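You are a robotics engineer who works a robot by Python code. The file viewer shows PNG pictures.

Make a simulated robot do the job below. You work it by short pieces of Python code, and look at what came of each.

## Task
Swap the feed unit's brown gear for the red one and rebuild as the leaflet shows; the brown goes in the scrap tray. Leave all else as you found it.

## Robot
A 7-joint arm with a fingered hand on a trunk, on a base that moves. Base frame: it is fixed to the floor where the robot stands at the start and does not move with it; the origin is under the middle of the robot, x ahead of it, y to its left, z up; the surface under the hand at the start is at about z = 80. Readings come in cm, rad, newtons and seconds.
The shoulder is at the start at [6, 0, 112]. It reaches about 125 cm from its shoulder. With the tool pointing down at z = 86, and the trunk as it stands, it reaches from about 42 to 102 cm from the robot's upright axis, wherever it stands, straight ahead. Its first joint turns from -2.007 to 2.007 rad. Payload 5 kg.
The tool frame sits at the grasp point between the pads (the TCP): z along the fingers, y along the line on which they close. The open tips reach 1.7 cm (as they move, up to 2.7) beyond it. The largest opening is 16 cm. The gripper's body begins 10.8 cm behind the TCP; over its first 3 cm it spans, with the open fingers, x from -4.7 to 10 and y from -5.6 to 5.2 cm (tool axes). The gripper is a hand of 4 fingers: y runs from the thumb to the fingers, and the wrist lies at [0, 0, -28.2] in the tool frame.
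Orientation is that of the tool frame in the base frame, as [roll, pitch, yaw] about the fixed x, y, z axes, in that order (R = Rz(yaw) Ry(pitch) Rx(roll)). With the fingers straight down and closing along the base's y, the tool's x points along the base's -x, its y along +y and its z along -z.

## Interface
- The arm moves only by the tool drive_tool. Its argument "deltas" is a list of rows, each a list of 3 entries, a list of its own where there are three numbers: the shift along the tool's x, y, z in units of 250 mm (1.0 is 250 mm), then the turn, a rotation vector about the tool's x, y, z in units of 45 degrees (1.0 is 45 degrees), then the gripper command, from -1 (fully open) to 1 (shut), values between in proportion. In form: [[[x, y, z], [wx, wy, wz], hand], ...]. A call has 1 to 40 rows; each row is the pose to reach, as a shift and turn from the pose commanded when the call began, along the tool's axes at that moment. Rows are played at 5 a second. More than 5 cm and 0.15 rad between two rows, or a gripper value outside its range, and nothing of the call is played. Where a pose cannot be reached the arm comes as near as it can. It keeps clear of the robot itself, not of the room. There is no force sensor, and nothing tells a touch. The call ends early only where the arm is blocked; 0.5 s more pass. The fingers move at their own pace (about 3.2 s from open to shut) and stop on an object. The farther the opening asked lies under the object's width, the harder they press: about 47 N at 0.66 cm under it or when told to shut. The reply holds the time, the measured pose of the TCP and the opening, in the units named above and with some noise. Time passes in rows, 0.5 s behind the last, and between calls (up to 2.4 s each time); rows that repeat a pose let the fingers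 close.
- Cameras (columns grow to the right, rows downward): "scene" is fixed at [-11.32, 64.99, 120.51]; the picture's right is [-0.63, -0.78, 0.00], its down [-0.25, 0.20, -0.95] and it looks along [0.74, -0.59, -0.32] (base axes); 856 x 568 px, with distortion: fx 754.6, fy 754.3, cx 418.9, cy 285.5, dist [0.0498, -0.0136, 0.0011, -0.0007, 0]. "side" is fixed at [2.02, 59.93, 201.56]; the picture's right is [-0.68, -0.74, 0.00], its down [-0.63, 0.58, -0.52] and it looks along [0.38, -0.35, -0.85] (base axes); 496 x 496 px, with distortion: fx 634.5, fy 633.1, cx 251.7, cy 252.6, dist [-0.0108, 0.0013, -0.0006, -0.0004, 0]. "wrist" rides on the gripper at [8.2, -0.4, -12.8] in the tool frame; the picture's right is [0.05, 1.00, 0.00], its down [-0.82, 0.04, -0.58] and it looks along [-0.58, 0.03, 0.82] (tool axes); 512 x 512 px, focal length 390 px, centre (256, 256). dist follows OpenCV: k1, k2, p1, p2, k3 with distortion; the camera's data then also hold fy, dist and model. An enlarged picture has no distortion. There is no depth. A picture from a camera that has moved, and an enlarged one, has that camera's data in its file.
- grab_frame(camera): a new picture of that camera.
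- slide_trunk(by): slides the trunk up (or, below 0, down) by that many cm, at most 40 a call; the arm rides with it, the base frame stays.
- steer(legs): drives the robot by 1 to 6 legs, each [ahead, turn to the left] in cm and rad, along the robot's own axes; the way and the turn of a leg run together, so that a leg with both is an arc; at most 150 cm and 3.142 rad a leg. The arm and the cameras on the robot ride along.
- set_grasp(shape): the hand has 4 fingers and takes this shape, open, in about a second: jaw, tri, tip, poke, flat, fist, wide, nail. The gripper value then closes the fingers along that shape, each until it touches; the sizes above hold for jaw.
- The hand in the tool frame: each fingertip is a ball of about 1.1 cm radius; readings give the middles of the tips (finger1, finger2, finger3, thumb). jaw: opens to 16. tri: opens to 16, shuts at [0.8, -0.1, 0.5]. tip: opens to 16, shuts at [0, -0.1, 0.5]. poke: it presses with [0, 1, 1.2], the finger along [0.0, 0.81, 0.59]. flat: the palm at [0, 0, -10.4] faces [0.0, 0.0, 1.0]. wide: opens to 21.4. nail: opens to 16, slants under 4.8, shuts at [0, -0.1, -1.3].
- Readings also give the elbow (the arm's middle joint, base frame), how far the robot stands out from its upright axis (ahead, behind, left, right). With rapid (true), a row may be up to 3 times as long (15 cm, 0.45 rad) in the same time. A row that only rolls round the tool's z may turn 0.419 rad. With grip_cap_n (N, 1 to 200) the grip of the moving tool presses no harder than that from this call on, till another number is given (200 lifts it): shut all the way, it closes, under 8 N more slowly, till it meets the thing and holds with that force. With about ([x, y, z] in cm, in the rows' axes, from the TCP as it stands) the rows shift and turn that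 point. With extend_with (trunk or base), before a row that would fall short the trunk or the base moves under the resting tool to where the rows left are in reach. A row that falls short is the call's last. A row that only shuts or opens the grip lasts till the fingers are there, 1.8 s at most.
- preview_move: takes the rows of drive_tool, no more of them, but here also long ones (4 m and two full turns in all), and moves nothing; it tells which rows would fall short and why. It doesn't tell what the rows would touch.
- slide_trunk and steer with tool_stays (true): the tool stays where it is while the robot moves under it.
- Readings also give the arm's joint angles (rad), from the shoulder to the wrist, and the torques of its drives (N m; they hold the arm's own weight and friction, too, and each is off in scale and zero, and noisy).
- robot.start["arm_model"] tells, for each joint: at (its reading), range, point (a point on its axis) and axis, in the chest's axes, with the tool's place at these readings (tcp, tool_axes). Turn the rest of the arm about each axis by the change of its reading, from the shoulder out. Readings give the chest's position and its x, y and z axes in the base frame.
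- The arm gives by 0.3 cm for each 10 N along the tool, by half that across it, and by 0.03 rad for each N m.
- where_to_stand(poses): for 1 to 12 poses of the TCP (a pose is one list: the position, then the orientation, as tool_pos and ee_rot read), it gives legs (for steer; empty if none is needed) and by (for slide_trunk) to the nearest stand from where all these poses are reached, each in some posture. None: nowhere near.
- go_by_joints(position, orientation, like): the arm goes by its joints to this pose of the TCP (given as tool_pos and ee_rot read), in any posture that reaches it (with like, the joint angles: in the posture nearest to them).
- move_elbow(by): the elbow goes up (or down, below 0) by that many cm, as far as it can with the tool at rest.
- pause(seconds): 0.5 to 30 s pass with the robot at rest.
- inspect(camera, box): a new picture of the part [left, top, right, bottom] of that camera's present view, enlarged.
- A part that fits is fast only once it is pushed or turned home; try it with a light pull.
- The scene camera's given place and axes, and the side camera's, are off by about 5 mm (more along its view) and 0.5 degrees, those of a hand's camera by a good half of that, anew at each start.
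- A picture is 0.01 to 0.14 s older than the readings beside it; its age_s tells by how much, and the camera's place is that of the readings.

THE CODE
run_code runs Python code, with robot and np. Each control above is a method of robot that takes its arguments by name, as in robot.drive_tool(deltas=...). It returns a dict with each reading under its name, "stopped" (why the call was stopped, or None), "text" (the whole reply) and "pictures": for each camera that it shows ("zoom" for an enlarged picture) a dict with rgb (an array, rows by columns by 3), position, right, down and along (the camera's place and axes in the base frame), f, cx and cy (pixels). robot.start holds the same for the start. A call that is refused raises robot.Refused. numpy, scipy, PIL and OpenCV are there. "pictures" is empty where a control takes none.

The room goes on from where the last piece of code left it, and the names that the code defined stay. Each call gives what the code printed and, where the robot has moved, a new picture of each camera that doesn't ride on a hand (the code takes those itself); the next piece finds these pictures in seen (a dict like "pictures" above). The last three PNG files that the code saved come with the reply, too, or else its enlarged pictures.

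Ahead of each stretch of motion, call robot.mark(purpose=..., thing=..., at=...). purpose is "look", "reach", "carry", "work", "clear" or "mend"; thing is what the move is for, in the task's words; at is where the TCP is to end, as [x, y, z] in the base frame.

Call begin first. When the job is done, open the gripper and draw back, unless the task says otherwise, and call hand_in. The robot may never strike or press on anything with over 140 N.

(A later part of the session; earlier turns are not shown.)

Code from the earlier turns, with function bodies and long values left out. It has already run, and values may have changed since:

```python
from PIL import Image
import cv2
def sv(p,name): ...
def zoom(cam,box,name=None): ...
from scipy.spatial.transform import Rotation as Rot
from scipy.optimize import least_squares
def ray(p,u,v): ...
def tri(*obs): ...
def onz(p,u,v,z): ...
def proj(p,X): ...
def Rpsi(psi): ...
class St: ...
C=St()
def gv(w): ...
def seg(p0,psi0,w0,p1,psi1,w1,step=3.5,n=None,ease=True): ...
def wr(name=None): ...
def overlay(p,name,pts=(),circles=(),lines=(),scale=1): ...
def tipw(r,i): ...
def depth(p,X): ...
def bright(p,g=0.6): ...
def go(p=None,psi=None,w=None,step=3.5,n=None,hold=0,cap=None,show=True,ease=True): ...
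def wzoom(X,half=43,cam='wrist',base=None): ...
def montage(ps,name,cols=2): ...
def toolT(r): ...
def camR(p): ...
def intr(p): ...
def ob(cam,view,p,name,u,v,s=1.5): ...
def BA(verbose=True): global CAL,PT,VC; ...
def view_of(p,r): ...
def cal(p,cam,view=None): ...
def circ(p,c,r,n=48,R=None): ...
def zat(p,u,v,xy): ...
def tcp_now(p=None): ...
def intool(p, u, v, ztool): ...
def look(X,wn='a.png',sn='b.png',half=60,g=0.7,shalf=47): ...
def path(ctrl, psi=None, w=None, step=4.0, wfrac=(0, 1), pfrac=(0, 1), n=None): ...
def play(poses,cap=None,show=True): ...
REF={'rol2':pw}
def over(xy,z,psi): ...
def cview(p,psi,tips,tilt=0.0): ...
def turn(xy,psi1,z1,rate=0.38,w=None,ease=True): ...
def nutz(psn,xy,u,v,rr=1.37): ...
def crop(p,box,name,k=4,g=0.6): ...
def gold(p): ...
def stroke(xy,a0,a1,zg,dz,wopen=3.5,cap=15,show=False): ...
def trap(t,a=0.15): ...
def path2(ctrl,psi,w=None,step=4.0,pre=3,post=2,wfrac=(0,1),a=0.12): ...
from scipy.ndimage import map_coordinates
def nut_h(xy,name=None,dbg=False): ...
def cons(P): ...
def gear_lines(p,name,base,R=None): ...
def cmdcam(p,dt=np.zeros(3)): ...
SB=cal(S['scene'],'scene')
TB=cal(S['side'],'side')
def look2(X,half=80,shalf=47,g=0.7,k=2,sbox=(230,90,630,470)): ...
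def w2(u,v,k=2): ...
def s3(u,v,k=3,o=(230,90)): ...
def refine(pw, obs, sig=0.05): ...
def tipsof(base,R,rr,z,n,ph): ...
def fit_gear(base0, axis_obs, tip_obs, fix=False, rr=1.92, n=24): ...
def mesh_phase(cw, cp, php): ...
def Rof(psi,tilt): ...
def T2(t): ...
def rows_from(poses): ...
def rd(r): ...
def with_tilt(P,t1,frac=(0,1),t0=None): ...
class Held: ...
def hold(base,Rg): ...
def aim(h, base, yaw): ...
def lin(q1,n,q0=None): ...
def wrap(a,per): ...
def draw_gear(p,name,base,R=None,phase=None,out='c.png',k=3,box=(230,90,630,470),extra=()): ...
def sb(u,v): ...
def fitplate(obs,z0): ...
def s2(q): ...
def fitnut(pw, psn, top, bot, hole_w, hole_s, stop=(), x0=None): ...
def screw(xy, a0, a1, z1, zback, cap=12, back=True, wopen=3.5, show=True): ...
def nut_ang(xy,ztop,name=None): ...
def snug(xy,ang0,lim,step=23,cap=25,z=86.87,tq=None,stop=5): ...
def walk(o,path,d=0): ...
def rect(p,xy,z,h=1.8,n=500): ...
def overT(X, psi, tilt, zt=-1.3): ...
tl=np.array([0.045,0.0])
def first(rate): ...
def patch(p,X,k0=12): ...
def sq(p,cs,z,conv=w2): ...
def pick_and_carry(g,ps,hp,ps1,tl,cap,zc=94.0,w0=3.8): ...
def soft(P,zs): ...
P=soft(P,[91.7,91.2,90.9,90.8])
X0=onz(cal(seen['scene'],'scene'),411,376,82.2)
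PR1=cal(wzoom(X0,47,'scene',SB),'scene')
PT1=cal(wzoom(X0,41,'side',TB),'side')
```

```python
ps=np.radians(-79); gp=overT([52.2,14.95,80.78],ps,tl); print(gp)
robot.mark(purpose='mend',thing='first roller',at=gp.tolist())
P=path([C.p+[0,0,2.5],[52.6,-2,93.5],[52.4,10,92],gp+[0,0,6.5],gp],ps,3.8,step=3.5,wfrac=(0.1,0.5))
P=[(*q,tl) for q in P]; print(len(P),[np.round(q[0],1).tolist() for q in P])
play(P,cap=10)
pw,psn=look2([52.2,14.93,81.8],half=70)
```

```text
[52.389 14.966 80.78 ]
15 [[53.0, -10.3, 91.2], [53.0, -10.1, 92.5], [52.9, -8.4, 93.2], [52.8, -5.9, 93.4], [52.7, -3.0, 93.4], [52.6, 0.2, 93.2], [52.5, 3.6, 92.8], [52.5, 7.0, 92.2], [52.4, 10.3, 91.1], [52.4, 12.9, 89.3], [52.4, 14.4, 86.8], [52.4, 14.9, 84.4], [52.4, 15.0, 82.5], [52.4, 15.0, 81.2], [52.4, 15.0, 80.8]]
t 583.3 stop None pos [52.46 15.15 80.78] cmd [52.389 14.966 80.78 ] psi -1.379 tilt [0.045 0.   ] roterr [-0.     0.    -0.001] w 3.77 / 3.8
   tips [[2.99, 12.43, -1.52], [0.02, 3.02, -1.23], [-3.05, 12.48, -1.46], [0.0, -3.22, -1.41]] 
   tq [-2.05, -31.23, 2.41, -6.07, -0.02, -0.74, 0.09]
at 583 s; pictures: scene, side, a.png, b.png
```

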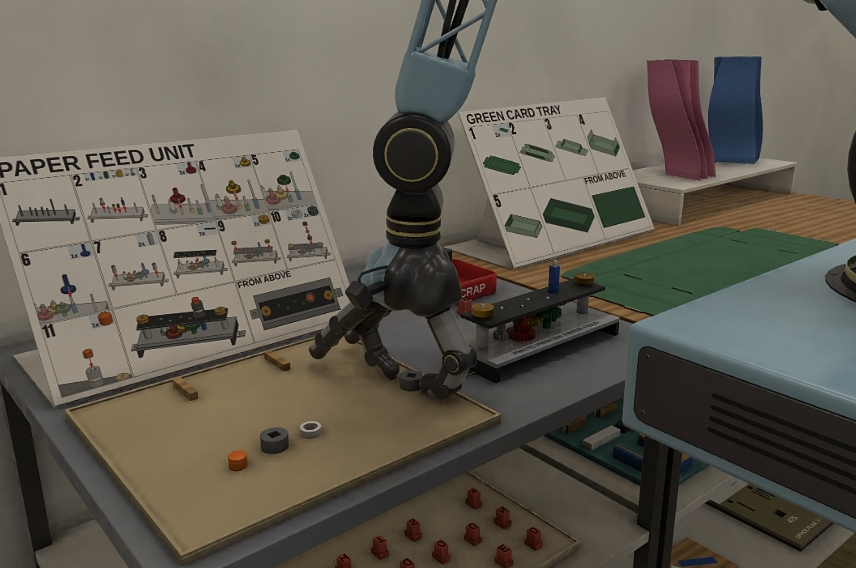

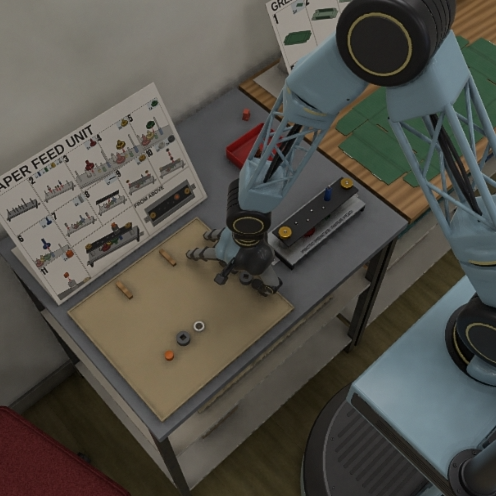

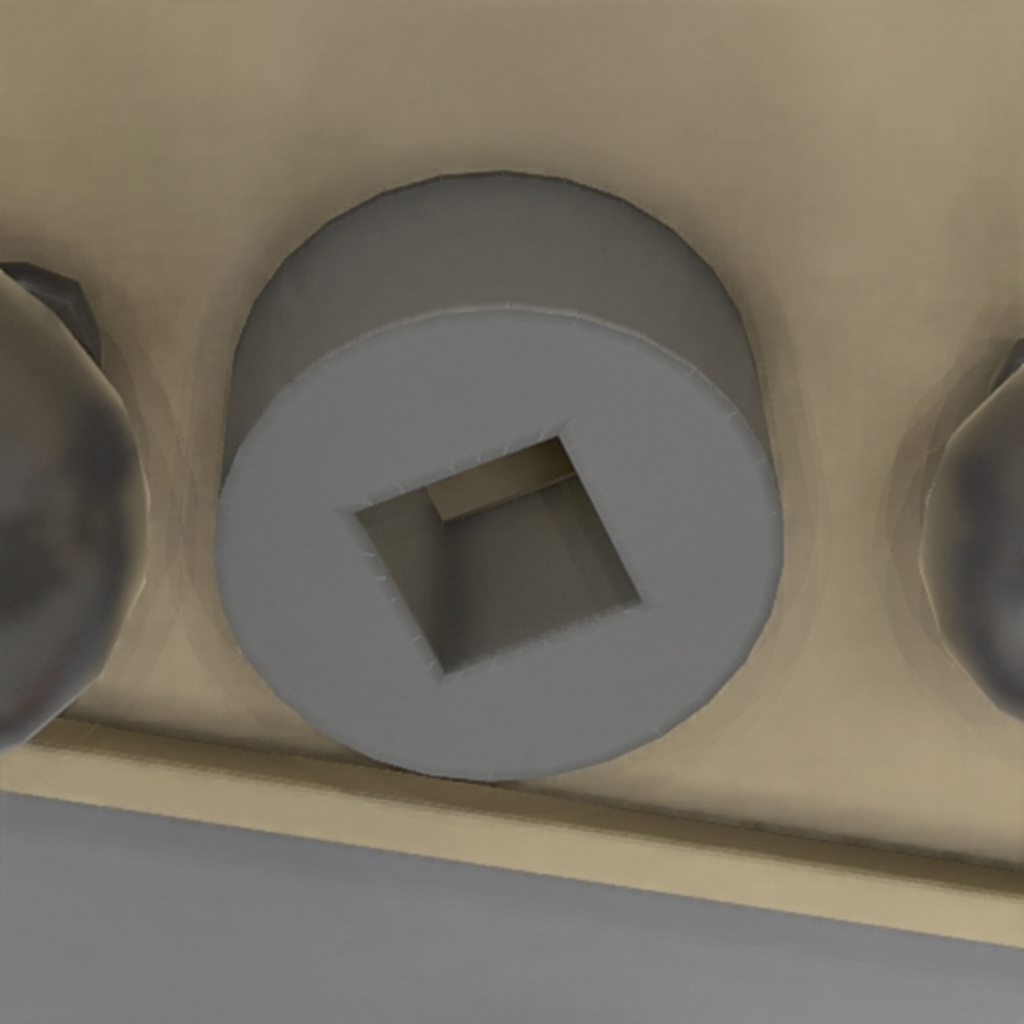

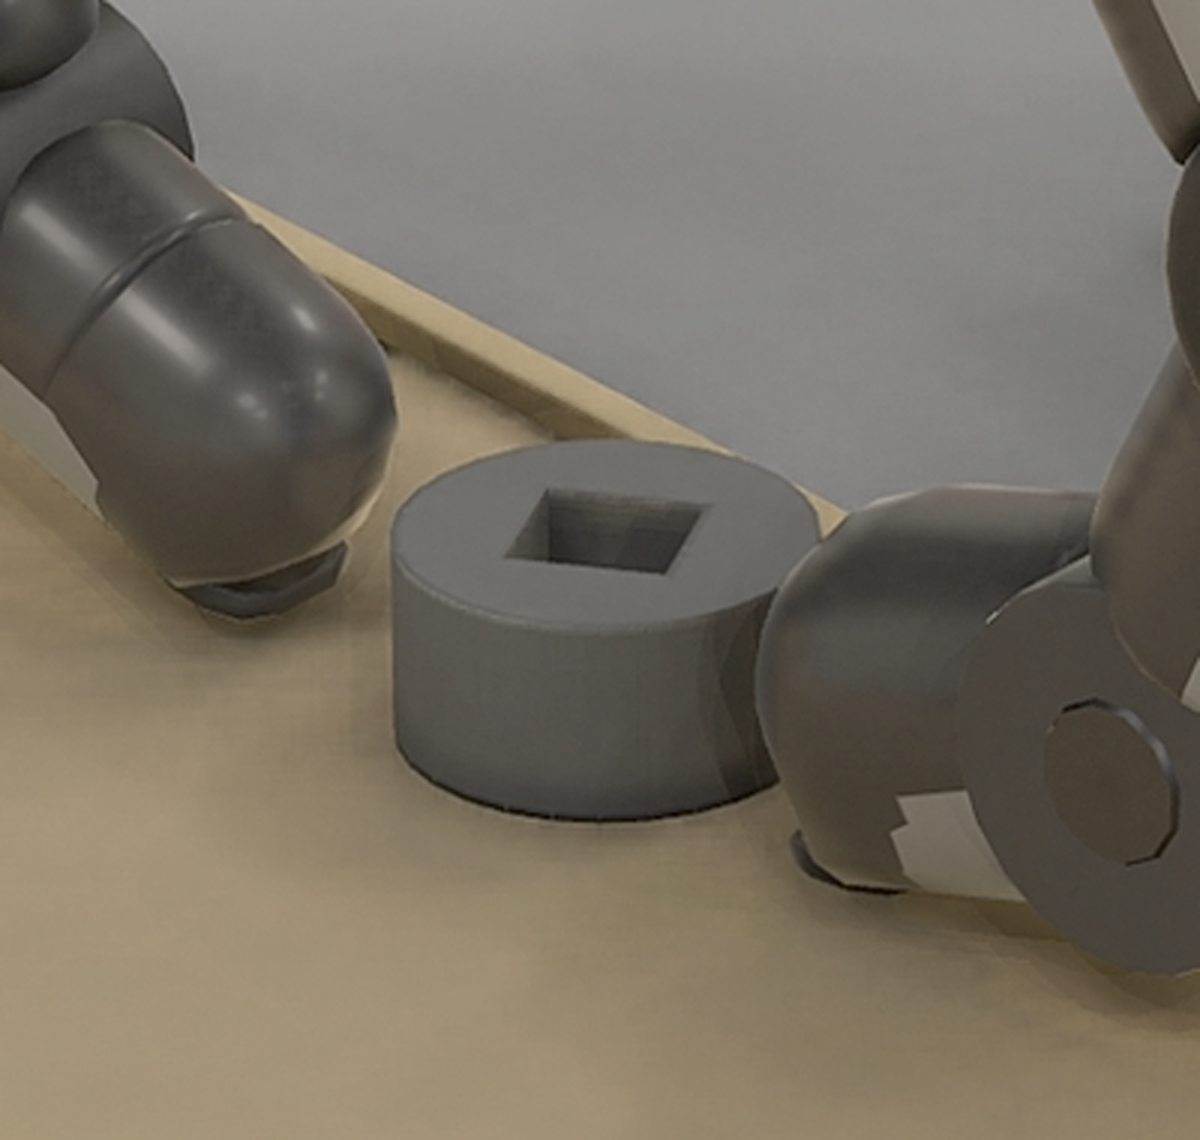

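```python
c,yw=sq(pw,[(355,513),(559,436),(642,602),(446,676)],82.22); print(Rof(C.psi,C.tilt).T@(c-C.p))
o=Rof(C.psi,C.tilt).T@(c-C.p); g=C.p+Rpsi(C.psi)@np.array([o[0]-0.02,o[1]+0.11,0]); print(g-C.p)
play([(g,C.psi,3.8,tl)],cap=10,show=False); t0=C.last['time_s']
def pinch_lift(cap=10,holds=1,zs=(0.5,1.3,2.0)):
    g=C.p.copy(); t=T2(C.tilt); t0=C.last['time_s']
    r=play([(g,C.psi,0.0,t)]*(1+holds)+[(g+[0,0,z],C.psi,0.0,t) for z in zs],cap=cap); print('took',r['time_s']-t0); return g
g=pinch_lift()
pw,psn=look2([52.2,14.93,83.8],half=70)
```

```text
centre [52.135 14.922 82.22 ] yaw 36.73 sides [1.065 1.058 1.068 1.075]
[ 0.005 -0.193 -1.45 ]
[-0.079 -0.03   0.   ]
t 585.9 stop None pos [52.3  15.07 82.79] cmd [52.31  14.936 82.78 ] psi -1.379 tilt [0.045 0.   ] roterr [-0.     0.    -0.001] w 2.23 / 0.0
   tips [[2.97, 9.89, 0.3], [-0.11, 1.94, -1.23], [-3.0, 9.66, 0.43], [-0.02, -2.52, -1.42]] 
   tq [-1.38, -30.32, 2.63, -6.75, -0.06, -0.3, 0.04]
took 2.2999999999999545
at 586 s; pictures: scene, side, a.png, b.png
```

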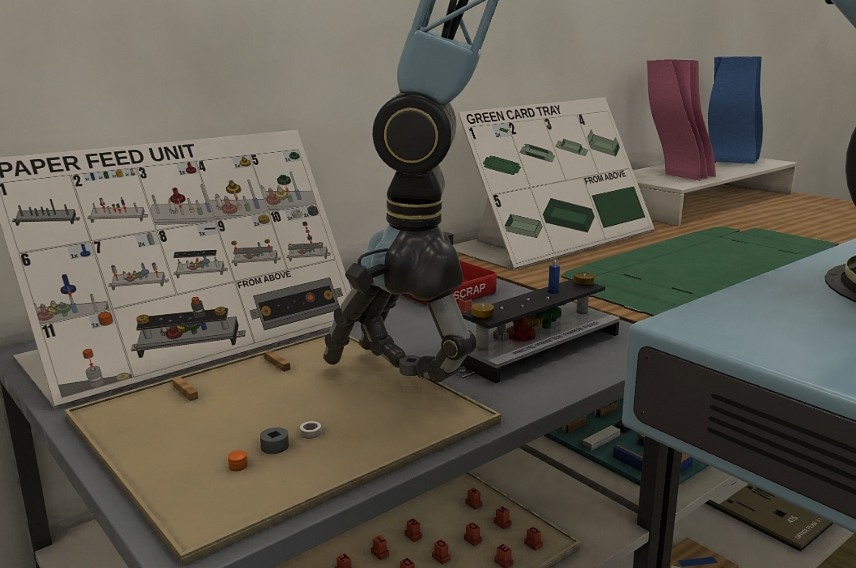

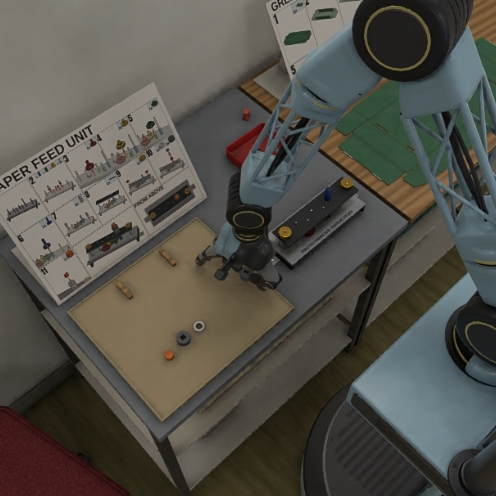

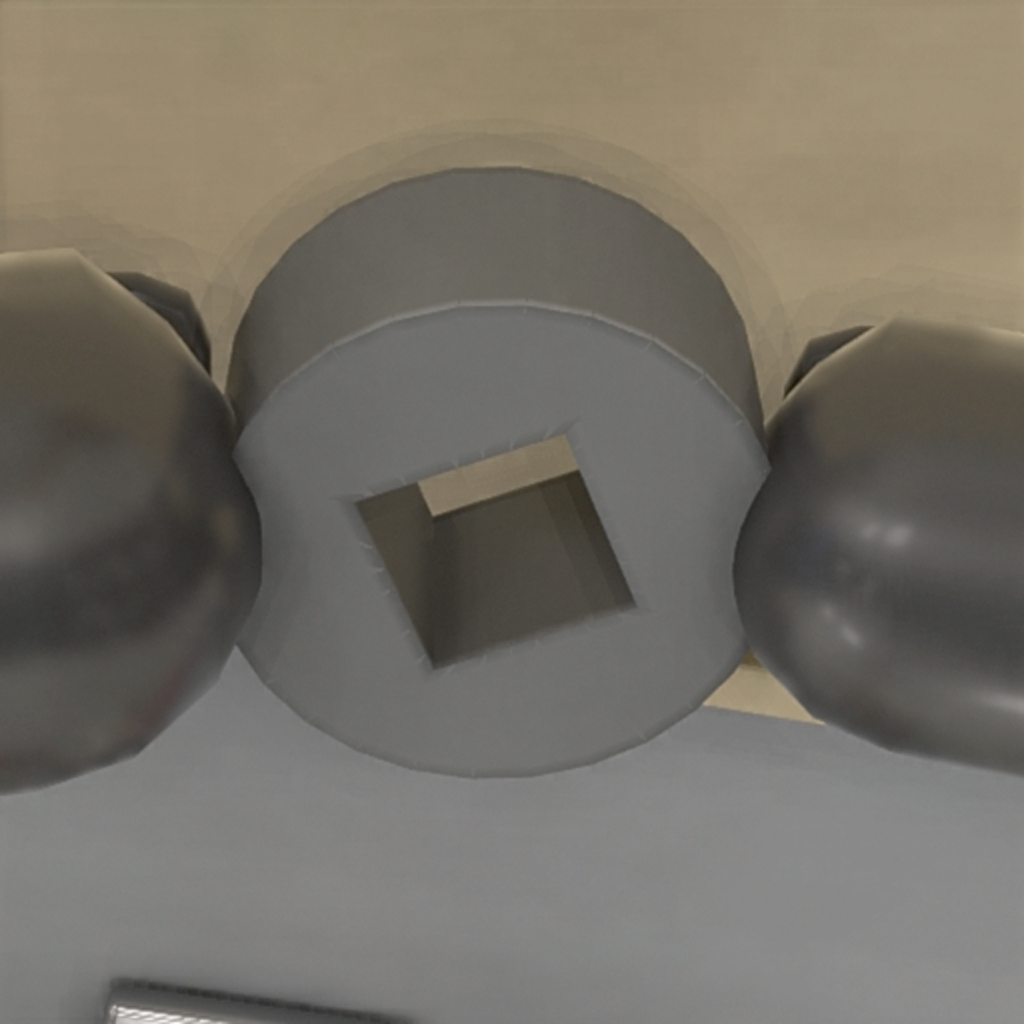

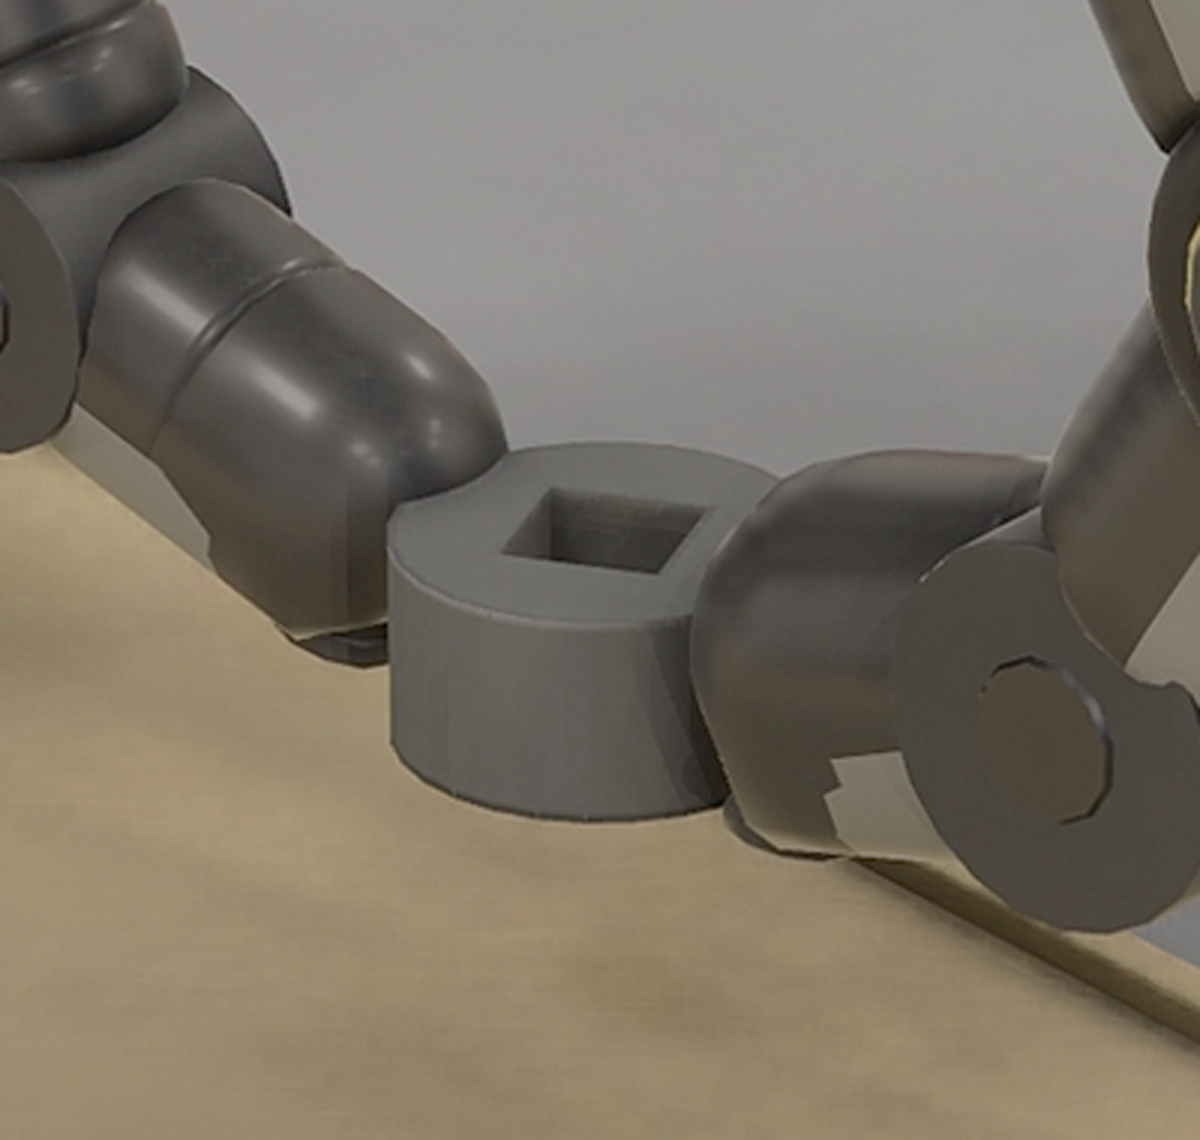

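```python
def fitrol(pw,psn,top,bot,stop,wcirc=(),scirc=(),h=1.40,r=1.385,sw=1.0):
    # top/bot: wrist picks of hole corners; stop: scene picks of top corners; wcirc/scirc: (pick, 0 top | 1 bottom) on the outer circles
    def Rm(x): return Rot.from_rotvec([x[3],x[4],0]).as_matrix()@Rot.from_rotvec([0,0,x[5]]).as_matrix()
    def cor(x,dz): return [x[:3]+Rm(x)@np.array([a*x[6]/2,b*x[6]/2,dz]) for a,b in ((1,1),(1,-1),(-1,-1),(-1,1))]
    def near(p,V,uv):
        d=np.array([proj(p,v)-np.array(uv) for v in V]); return d[np.argmin((d**2).sum(1))]
    def dc(p,x,uv,k):
        L=np.array(circ(p,x[:3]-Rm(x)[:,2]*h*k,x[7],n=180,R=Rm(x))); c=L.mean(0); i=np.argmin(((L[:-1]-uv)**2).sum(1)); t=L[i+1]-L[i]; n=np.array([t[1],-t[0]])/np.linalg.norm(t); return n@(L[i]-uv)
    def f(x):
        o=[]
        for uv in top: o+=list(near(pw,cor(x,0),w2(*uv)))
        for uv in bot: o+=list(near(pw,cor(x,-h),w2(*uv)))
        for uv in stop: o+=list(near(psn,cor(x,0),s3(*uv))*sw)
        for uv,k in wcirc: o.append(dc(pw,x,np.array(w2(*uv)),k))
        for uv,k in scirc: o.append(dc(psn,x,np.array(s3(*uv)),k)*sw)
        return np.array(o+[(x[6]-1.075)/0.005,(x[7]-r)/0.01])
    c=tri((pw,*w2(*np.mean(top,0))),(psn,*s3(*np.mean(stop,0))))[0] if len(stop)==4 else onz(pw,*w2(*np.mean(top,0)),C.p[2]+1.42)
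    v=onz(pw,*w2(*top[0]),c[2])-c; y0=(np.arctan2(v[1],v[0]))%(np.pi/2)-np.pi/4
    s=least_squares(f,np.r_[c,0,0,y0,1.075,r]); x=s.x; R=Rm(x); base=x[:3]-R[:,2]*h
    print('top',x[:3],'tilt',np.round(x[3:5],3),'yaw',round(np.degrees(x[5]),2),'a,r',x[6:],'rms',np.sqrt(np.mean(s.fun**2)).round(2),'base',base); return base,R
# check of the model on the mat (true tilt 0)
pm,sm_=REF['rol1_mat'][:2]
fitrol(pm,sm_,[(390,447),(617,452),(605,633),(388,630)],[(592,485)],[(477,529),(624,472),(724,536),(581,595)],[((500,154),1),((300,228),1),((700,238),1),((495,768),0),((300,703),0),((700,694),0)],[((600,857),1),((610,422),0)])
base,Rr=fitrol(pw,psn,[(356,502),(567,434),(637,605),(434,668)],[(434,517),(579,469)],[(500,554),(552,488),(709,508),(659,576)],[((500,166),1),((300,234),1),((700,250),1),((495,778),0),((300,714),0),((700,708),0)],[((600,824),1),((610,441),0)])
hR=hold(base,Rr); q=aim(hR,[52.806,-10.264,90.8],np.radians(0.25)); print(q,np.degrees(q[1]))
```

```text
top [50.427 25.619 82.24 ] tilt [ 0.001 -0.005] yaw 1.9 a,r [1.074 1.385] rms 1.36 base [50.434 25.62  80.84 ]
top [52.121 14.927 84.189] tilt [-0.045  0.041] yaw 31.63 a,r [1.056 1.401] rms 3.41 base [52.063 14.865 82.792]
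(array([ 53.054, -10.332,  90.801]), -1.9273215924573903, 0.0, array([ 0.094, -0.036])) -110.42739301224134
at 586 s; pictures: none, as the robot has not moved
```

```python
from scipy.ndimage import gaussian_filter
def rol_edges(x,p,h=1.40,a=1.074,r=1.385,kind='roller',excl=38):
    R=Rot.from_rotvec([x[3],x[4],0]).as_matrix()@Rot.from_rotvec([0,0,x[5]]).as_matrix(); E=[]
    v=R.T@(np.array(p['position'])-x[:3]); va=np.arctan2(v[1],v[0])
    fy=R.T@Rpsi(C.psi)[:,1]; fa=np.arctan2(fy[1],fy[0])
    wrist=np.linalg.norm(v)<40
    def circle(rad,z,a0,a1,st=4):
        for t in va+np.radians(np.arange(a0,a1+.1,st)):
            d=abs(np.degrees((t-fa+np.pi/2)%np.pi-np.pi/2))
            if rad>0.85 and d<(excl if wrist else excl+22): continue
            E.append((x[:3]+R@np.array([rad*np.cos(t),rad*np.sin(t),z]),R@np.array([-np.sin(t),np.cos(t),0])))
    circle(r,-h,-65,65); circle(r,0,115,245)
    if kind=='roller':
        cs=np.array([(1,1),(1,-1),(-1,-1),(-1,1),(1,1)])*a/2
        for c0,c1 in zip(cs[:-1],cs[1:]):
            for t in np.linspace(0.15,0.85,8): E.append((x[:3]+R@np.r_[c0+(c1-c0)*t,0],R@np.r_[(c1-c0)/a,0]))
            if wrist:
                for t in np.linspace(0.05,0.95,12):
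                    q=np.r_[c0+(c1-c0)*t,-h]; u=q+(v-q)*h/(v[2]+h)
                    if np.abs(u[:2]).max()<a/2-0.035: E.append((x[:3]+R@q,R@np.r_[(c1-c0)/a,0]))
    elif kind=='spacer': circle(a/2,0,-180,179,8)
    return E
def edgefit(x0,pics,wts,iters=(7,4,2.5,2),name='a.png',**kw):
    x=np.array(x0,float); ims=[gaussian_filter(np.asarray(p['rgb']).astype(float)**0.6,(0.7,0.7,0)) for p in pics]
    for rng in iters:
        T=[]
        for p,im,w in zip(pics,ims,wts):
            for X,t in rol_edges(x,p,**kw):
                u=proj(p,X); d=proj(p,X+0.01*t)-u; n=np.array([d[1],-d[0]])/np.linalg.norm(d); rr=rng*(1 if w==wts[0] else 0.6); s=np.arange(-rr,rr+0.01,0.1)
                def smp(o): return np.stack([map_coordinates(im[...,c],[u[1]+n[1]*(s+o),u[0]+n[0]*(s+o)],order=1) for c in range(3)],1)
                gq=np.linalg.norm(smp(0.7)-smp(-0.7),axis=1); i=np.argmax(gq)
                if gq[i]>0.5 and 0<i<len(s)-1:
                    Rx=Rot.from_rotvec([x[3],x[4],0]).as_matrix()@Rot.from_rotvec([0,0,x[5]]).as_matrix()
                    T.append((p,Rx.T@(X-x[:3]),u+n*s[i],n,w))
        def f(y):
            R=Rot.from_rotvec([y[3],y[4],0]).as_matrix()@Rot.from_rotvec([0,0,y[5]]).as_matrix()
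            return np.array([w*(n@(proj(p,y[:3]+R@m)-u)) for p,m,u,n,w in T]+[(y[5]-x0[5])*0.1])
        s_=least_squares(f,x,loss='soft_l1',f_scale=0.4); x=s_.x
    R=Rot.from_rotvec([x[3],x[4],0]).as_matrix()@Rot.from_rotvec([0,0,x[5]]).as_matrix(); base=x[:3]-R[:,2]*kw.get('h',1.40)
    print('top',x[:3],'tilt',np.round(x[3:5],3),'yaw',round(np.degrees(x[5]),2),'n',len(T),'med',np.median(np.abs(s_.fun)).round(2),'base',base)
    if name:
        out=[]
        for p in pics:
            u,v=proj(p,x[:3]-R[:,2]*0.5); k=260/np.linalg.norm(proj(p,x[:3])-proj(p,x[:3]+1.4*np.array(p['right']))); M=np.array([[k,0,400-k*u],[0,k,380-k*v]])
            im=cv2.warpAffine(np.asarray(bright(p,0.6)['rgb']).astype(np.uint8),M,(800,760),flags=cv2.INTER_CUBIC)
            for X,t in rol_edges(x,p,**kw):
                q=M@np.r_[proj(p,X),1]; cv2.circle(im,(int(q[0]*16),int(q[1]*16)),20,(0,255,0),-1,cv2.LINE_AA,4)
            out.append(im)
        Image.fromarray(np.hstack(out)).save(name)
    return x,base,R
kp=C.psi; C.psi=REF['rol1_mat'][3]
edgefit([50.427,25.619,82.24,0,0,np.radians(1.9)],[pm],[1.0],name=None); edgefit([50.427,25.619,82.24,0,0,np.radians(1.9)],[pm,sm_],[1.0,0.7],name='b.png'); C.psi=kp
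x0=[52.121,14.927,84.2,0,0,np.radians(32.5)]
edgefit(x0,[pw],[1.0],name=None)
x,base,Rr=edgefit(x0,[pw,psn],[1.0,0.7])
```

```text
top [50.43  25.625 82.229] tilt [-0.003 -0.001] yaw 1.79 n 97 med 0.19 base [50.432 25.621 80.829]
top [50.43  25.635 82.245] tilt [-0.003 -0.001] yaw 1.85 n 118 med 0.26 base [50.431 25.63  80.845]
top [52.097 14.955 84.263] tilt [-0.007 -0.   ] yaw 33.52 n 94 med 0.21 base [52.097 14.945 82.863]
top [52.098 14.951 84.254] tilt [-0.009 -0.001] yaw 33.51 n 123 med 0.23 base [52.099 14.939 82.854]
at 586 s; pictures: b.png, a.png
```

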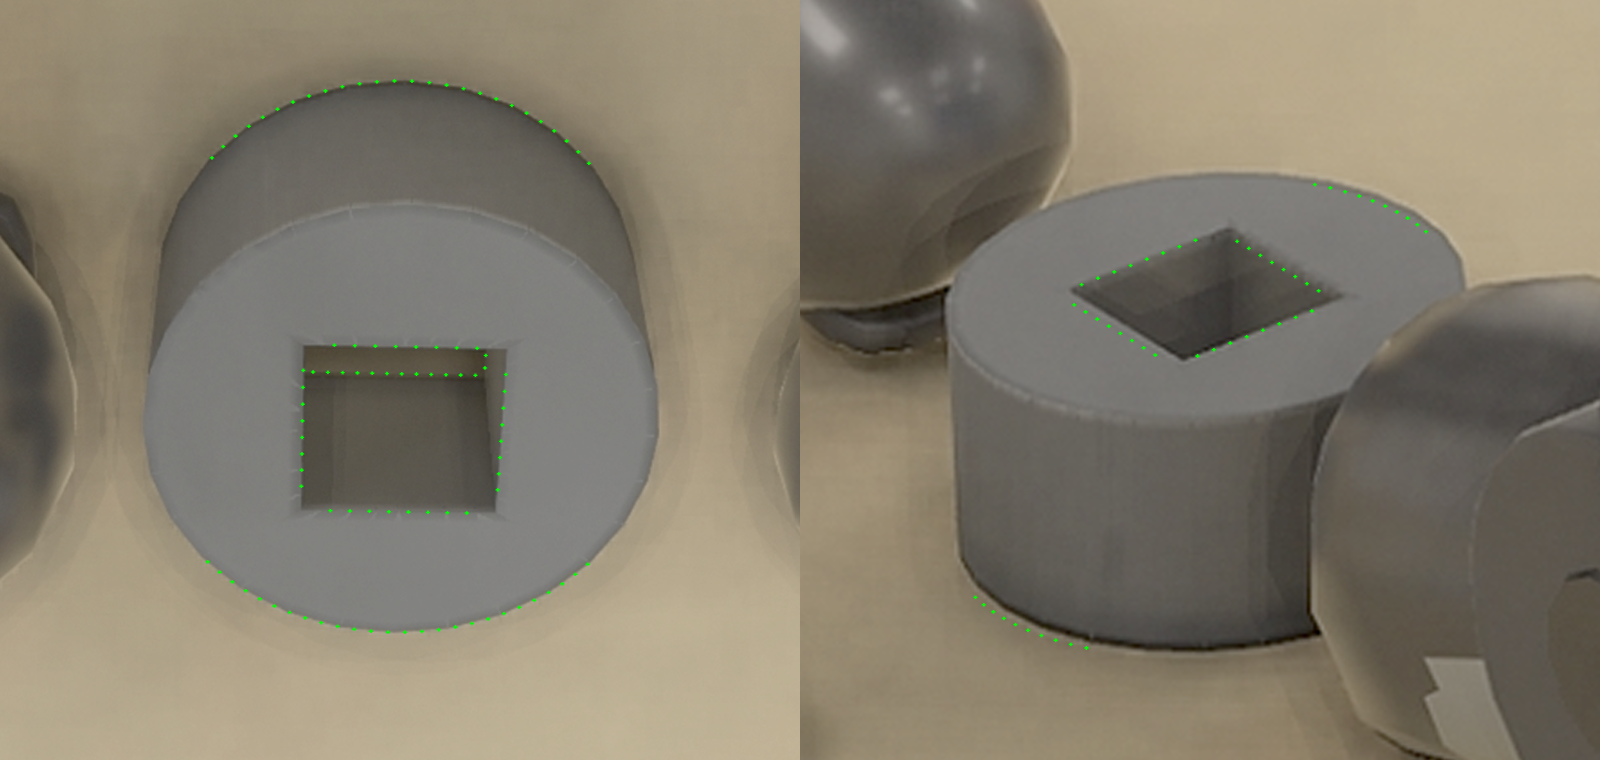

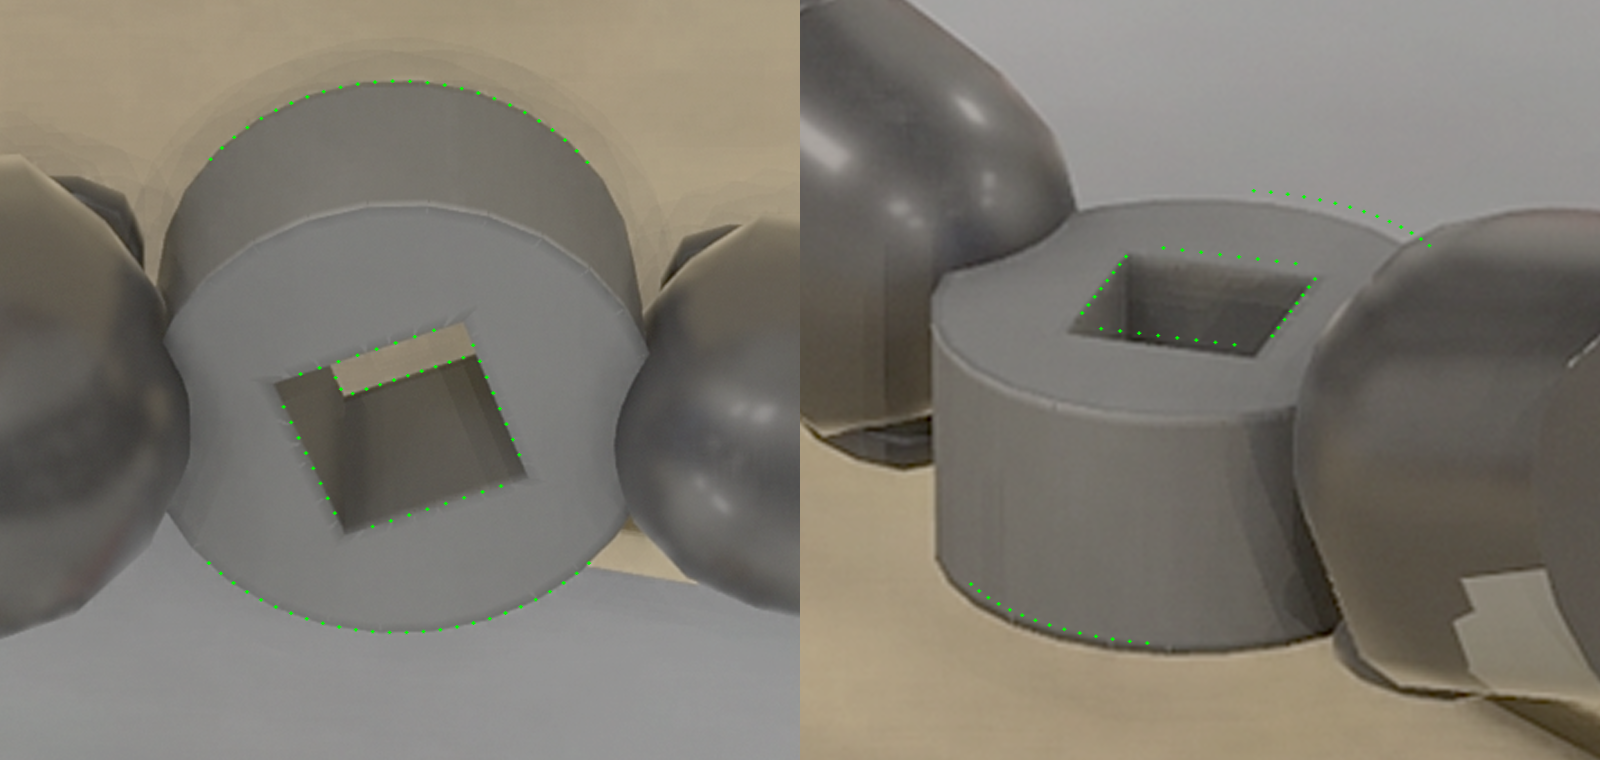

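```python
x,base,Rr=edgefit(x0,[pw],[1.0],name=None)
hR=hold(base,Rr); q=aim(hR,[52.806,-10.264,90.78],np.radians(0.25)); print(q,np.degrees(q[1]))
def carry_to(q,ctrl,endz,v0=0.6,vmax=3.6):
    hp=q[0]; top=np.r_[hp[:2],endz[0]]
    D=np.array([r[0] for r in path(list(ctrl)+[top],C.psi,0.0,n=400)]); D=np.r_[[C.p],D]
    s=np.r_[0,np.cumsum(np.linalg.norm(np.diff(D,axis=0),axis=1))]; L=s[-1]; d=0; v=v0; ds=[]
    while d<L:
        v=min(v+0.6,vmax,np.sqrt(0.65**2+2*0.3*max(L-d-0.7,0))); d+=v; ds.append(d)
    ds=np.array(ds)*L/ds[-1]; Q=[]
    for i,d in enumerate(ds):
        t=np.clip(((i+1)/len(ds)-0.12)/0.68,0,1); t=t*t*(3-2*t)
        Q.append((np.array([np.interp(d,s,D[:,k]) for k in range(3)]),C.psi+(q[1]-C.psi)*t,0.0,T2(C.tilt)+(T2(q[3])-T2(C.tilt))*t))
    return Q+[(np.r_[hp[:2],z],q[1],0.0,T2(q[3])) for z in endz[1:]]
hp=q[0]; robot.mark(purpose='carry',thing='first roller',at=[hp[0],hp[1],86.85])
P=carry_to(q,[C.p+[0,0,6.5],[52.6,6,93.8],[hp[0],hp[1]+2.5,94.0],[hp[0],hp[1],93.8]],[hp[2]+1.0,hp[2]+0.5,hp[2]+0.15,hp[2]])
print([np.round(r[0],2).tolist() for r in P])
play(P,cap=10)
pw,psn=look2([52.81,-10.27,91.0],half=80)
```

```text
top [52.097 14.955 84.263] tilt [-0.007 -0.   ] yaw 33.52 n 94 med 0.21 base [52.097 14.945 82.863]
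(array([ 52.98 , -10.388,  90.697]), -1.9596315876977781, 0.0, array([ 0.046, -0.007])) -112.27861937560334
[[52.31, 14.94, 83.96], [52.31, 14.91, 85.73], [52.33, 14.43, 88.02], [52.39, 12.55, 90.25], [52.49, 9.49, 92.0], [52.59, 6.14, 93.09], [52.68, 2.96, 93.65], [52.76, 0.05, 93.87], [52.83, -2.56, 93.92], [52.89, -4.85, 93.94], [52.94, -6.83, 93.95], [52.97, -8.49, 93.93], [52.98, -9.8, 93.74], [52.98, -10.35, 92.97], [52.98, -10.39, 92.34], [52.98, -10.39, 91.7], [52.98, -10.39, 91.2], [52.98, -10.39, 90.85], [52.98, -10.39, 90.7]]
t 590.1 stop None pos [ 53.07 -10.29  90.63] cmd [ 52.98  -10.388  90.697] psi -1.960 tilt [ 0.046 -0.007] roterr [0.002 0.002 0.004] w 2.22 / 0.0
   tips [[2.98, 9.55, 0.45], [-0.11, 1.94, -1.23], [-2.96, 9.51, 0.52], [-0.02, -2.52, -1.42]] 
   tq [-2.2, -27.23, 1.25, -7.75, -0.19, -0.39, 0.02]
at 590 s; pictures: scene, side, a.png, b.png
```

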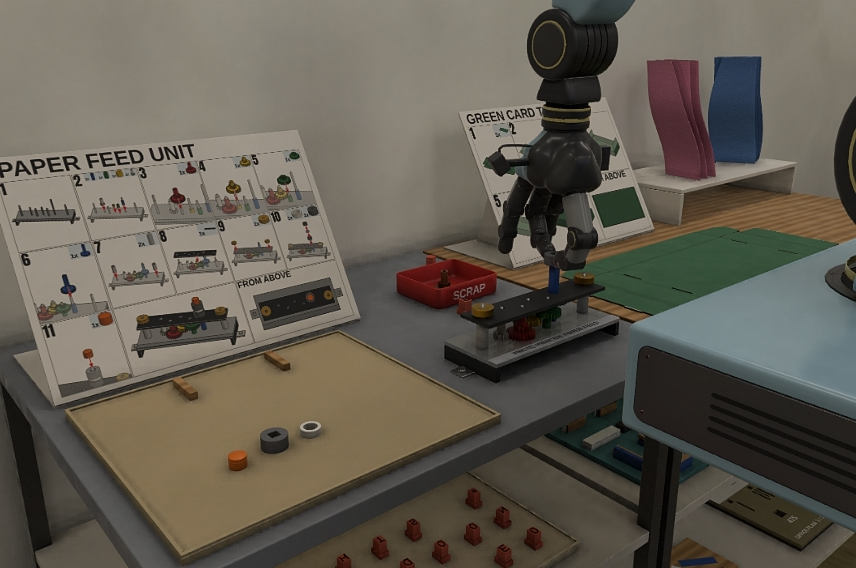

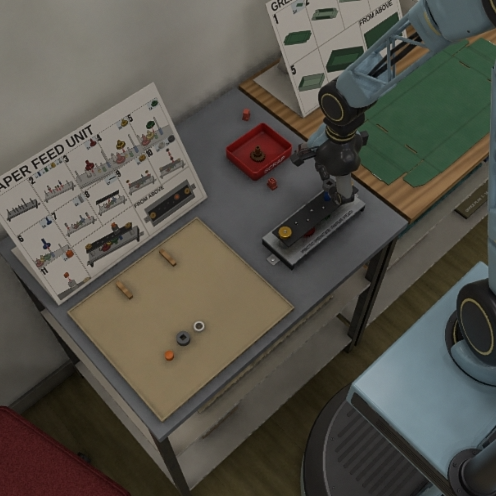

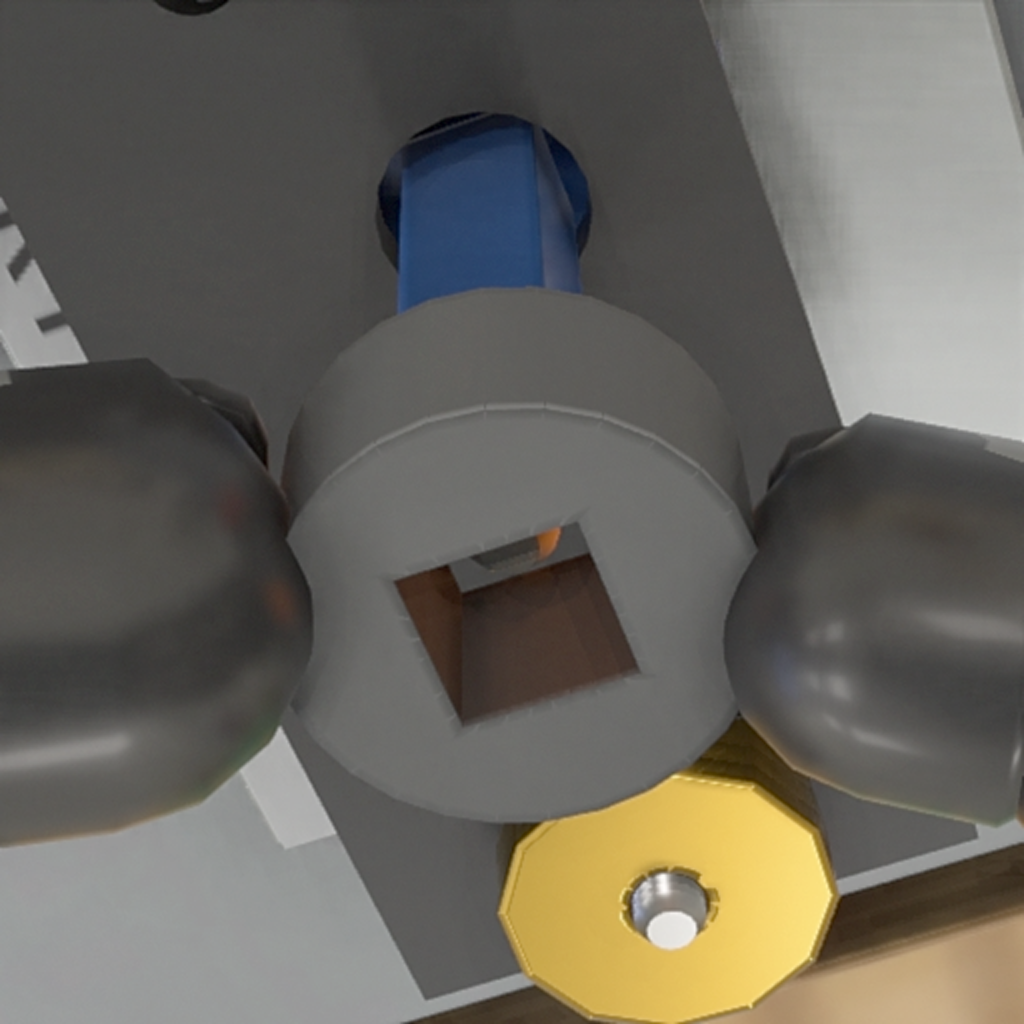

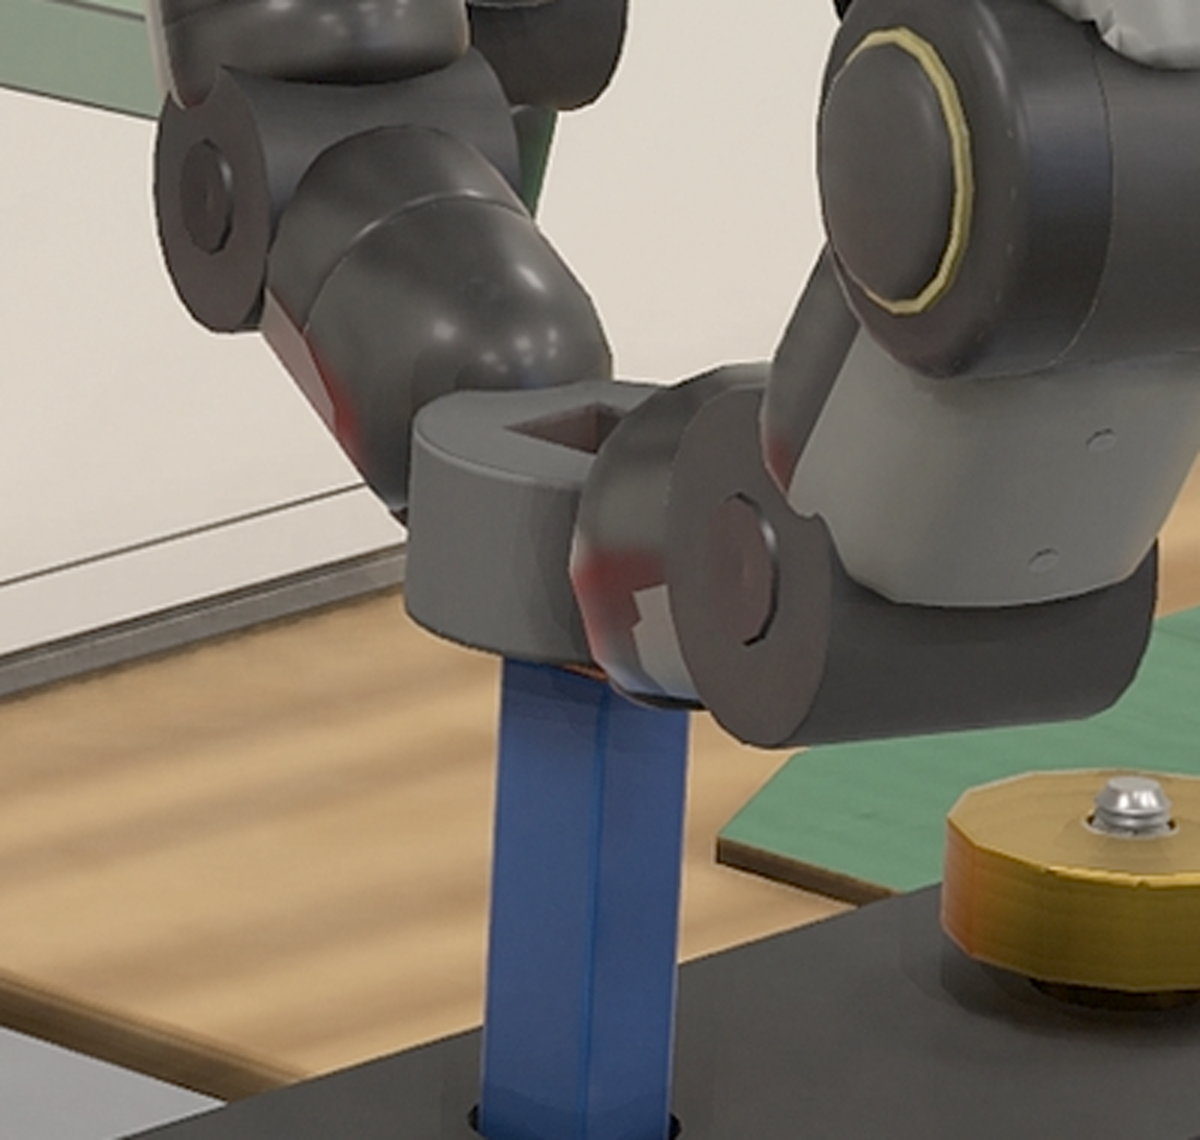

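```python
x,base,Rr=edgefit([52.806,-10.264,92.18,0,0,0.004],[pw],[1.0],name=None)
def shaft_lines(c,yaw,z0=86.75,z1=90.47,a=0.99):
    R=Rot.from_rotvec([0,0,yaw]).as_matrix(); cs=[np.r_[c,0]+R@np.array([i*a/2,j*a/2,0]) for i,j in ((1,1),(1,-1),(-1,-1),(-1,1))]
    return [(q+[0,0,z0],q+[0,0,z1]) for q in cs]
def edge_off(p,X0,X1,ts,rng=8,sig=0.7):
    im=gaussian_filter(np.asarray(p['rgb']).astype(float)**0.6,(sig,sig,0)); o=[]; d=proj(p,X1)-proj(p,X0); n=np.array([d[1],-d[0]])/np.linalg.norm(d); n*=np.sign(n[0]) if abs(n[0])>0.5 else np.sign(n[1]); s=np.arange(-rng,rng+.01,0.1); tot=0; us=[]
    for t in ts:
        u=proj(p,X0+(X1-X0)*t); us.append(u)
        smp=lambda o_: np.stack([map_coordinates(im[...,c],[u[1]+n[1]*(s+o_),u[0]+n[0]*(s+o_)],order=1) for c in range(3)],1)
        tot=tot+np.linalg.norm(smp(0.7)-smp(-0.7),axis=1)
    k=s[np.argmax(tot)]; Xm=X0+(X1-X0)*np.mean(ts); sc=p['f']/((Xm-np.array(p['position']))@np.array(p['along']))
    return round(k/sc,3)
b=cmdcam(wr()); pz=cmdcam(wzoom([52.806,-10.264,89.6],50,'wrist',b))
L=shaft_lines([52.806,-10.264],0.004)
for i,l in enumerate(L): print(i,'wrist',edge_off(pz,*l,np.linspace(0.25,0.5,8)),'scene',edge_off(psn,*l,np.linspace(0.6,0.85,8),rng=4))
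# roller's left silhouette in the scene picture
d=x[:2]-psn['position'][:2]; d/=np.linalg.norm(d); left=np.array([-d[1],d[0],0])
print('roller left edge in scene',edge_off(psn,base+left*1.39,x[:3]+left*1.39,np.linspace(0.1,0.5,6),rng=5),left)
overlay(bright(pz,0.7),'a.png',scale=2,lines=[[proj(pz,a),proj(pz,c)] for a,c in L]+[circ(pz,[52.852,-10.277,91.0],0.3),circ(pz,[52.852,-10.277,91.31],0.15),circ(pz,[52.816,-10.285,86.73],0.8)])
print('studR',onz(pw,*w2(671,929),88.347))
```

```text
top [ 52.808 -10.26   92.191] tilt [ 0.001 -0.003] yaw 0.04 n 93 med 0.3 base [ 52.812 -10.259  90.791]
0 wrist -0.057 scene 0.036
1 wrist 0.069 scene 0.09
2 wrist -0.07 scene 0.027
3 wrist -0.068 scene 0.076
roller left edge in scene -0.009 [0.76 0.65 0.  ]
studR [ 52.126 -15.964  88.347]
at 590 s; pictures: a.png
```

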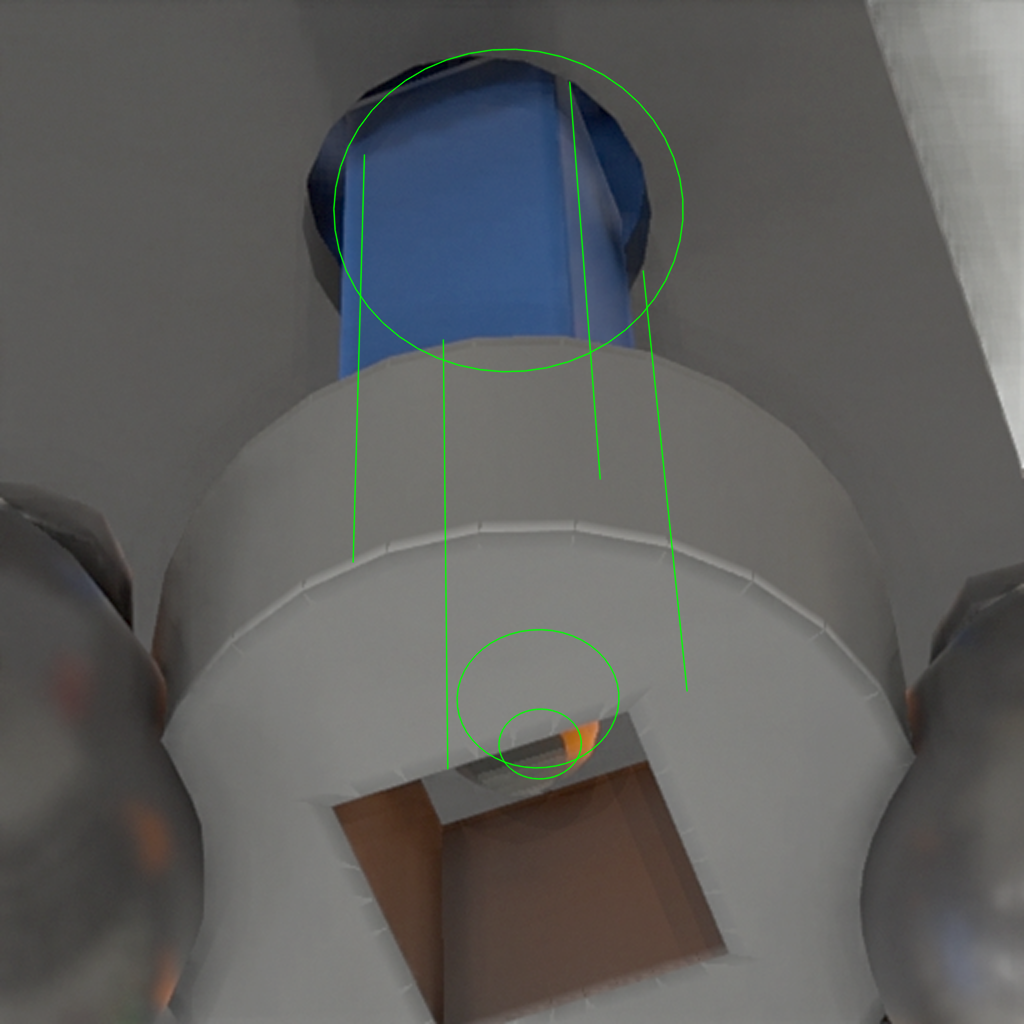

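```python
robot.mark(purpose='work',thing='first roller',at=[C.p[0]-0.07,C.p[1],86.85])
g=C.p+[-0.068,0.008,0]; t=T2(C.tilt)
play([(g+[0,0,dz],C.psi,0.0,t) for dz in (-0.05,-0.2,-0.36,-0.52)],cap=10)
pw,psn=look2([52.81,-10.27,90.6],half=80)
x,base,Rr=edgefit([52.74,-10.255,91.67,0,0,0.004],[pw],[1.0],name=None); print('studR',(proj(pw,[52.126,-15.964,88.347])+0.5)*2-0.5)
```

```text
t 591.3 stop None pos [ 53.02 -10.19  90.27] cmd [ 52.912 -10.38   90.177] psi -1.960 tilt [ 0.046 -0.007] roterr [ 0.002 -0.     0.004] w 2.27 / 0.0
   tips [[2.98, 9.55, 0.45], [-0.01, 1.99, -1.28], [-2.96, 9.51, 0.52], [-0.02, -2.52, -1.42]] 
   tq [-1.74, -24.31, 1.25, -7.54, -0.09, -0.31, -0.01]
top [ 52.726 -10.244  91.759] tilt [-0.003 -0.03 ] yaw -0.26 n 90 med 0.23 base [ 52.767 -10.247  90.36 ]
studR [671.431 957.827]
at 591 s; pictures: scene, side, a.png, b.png
```

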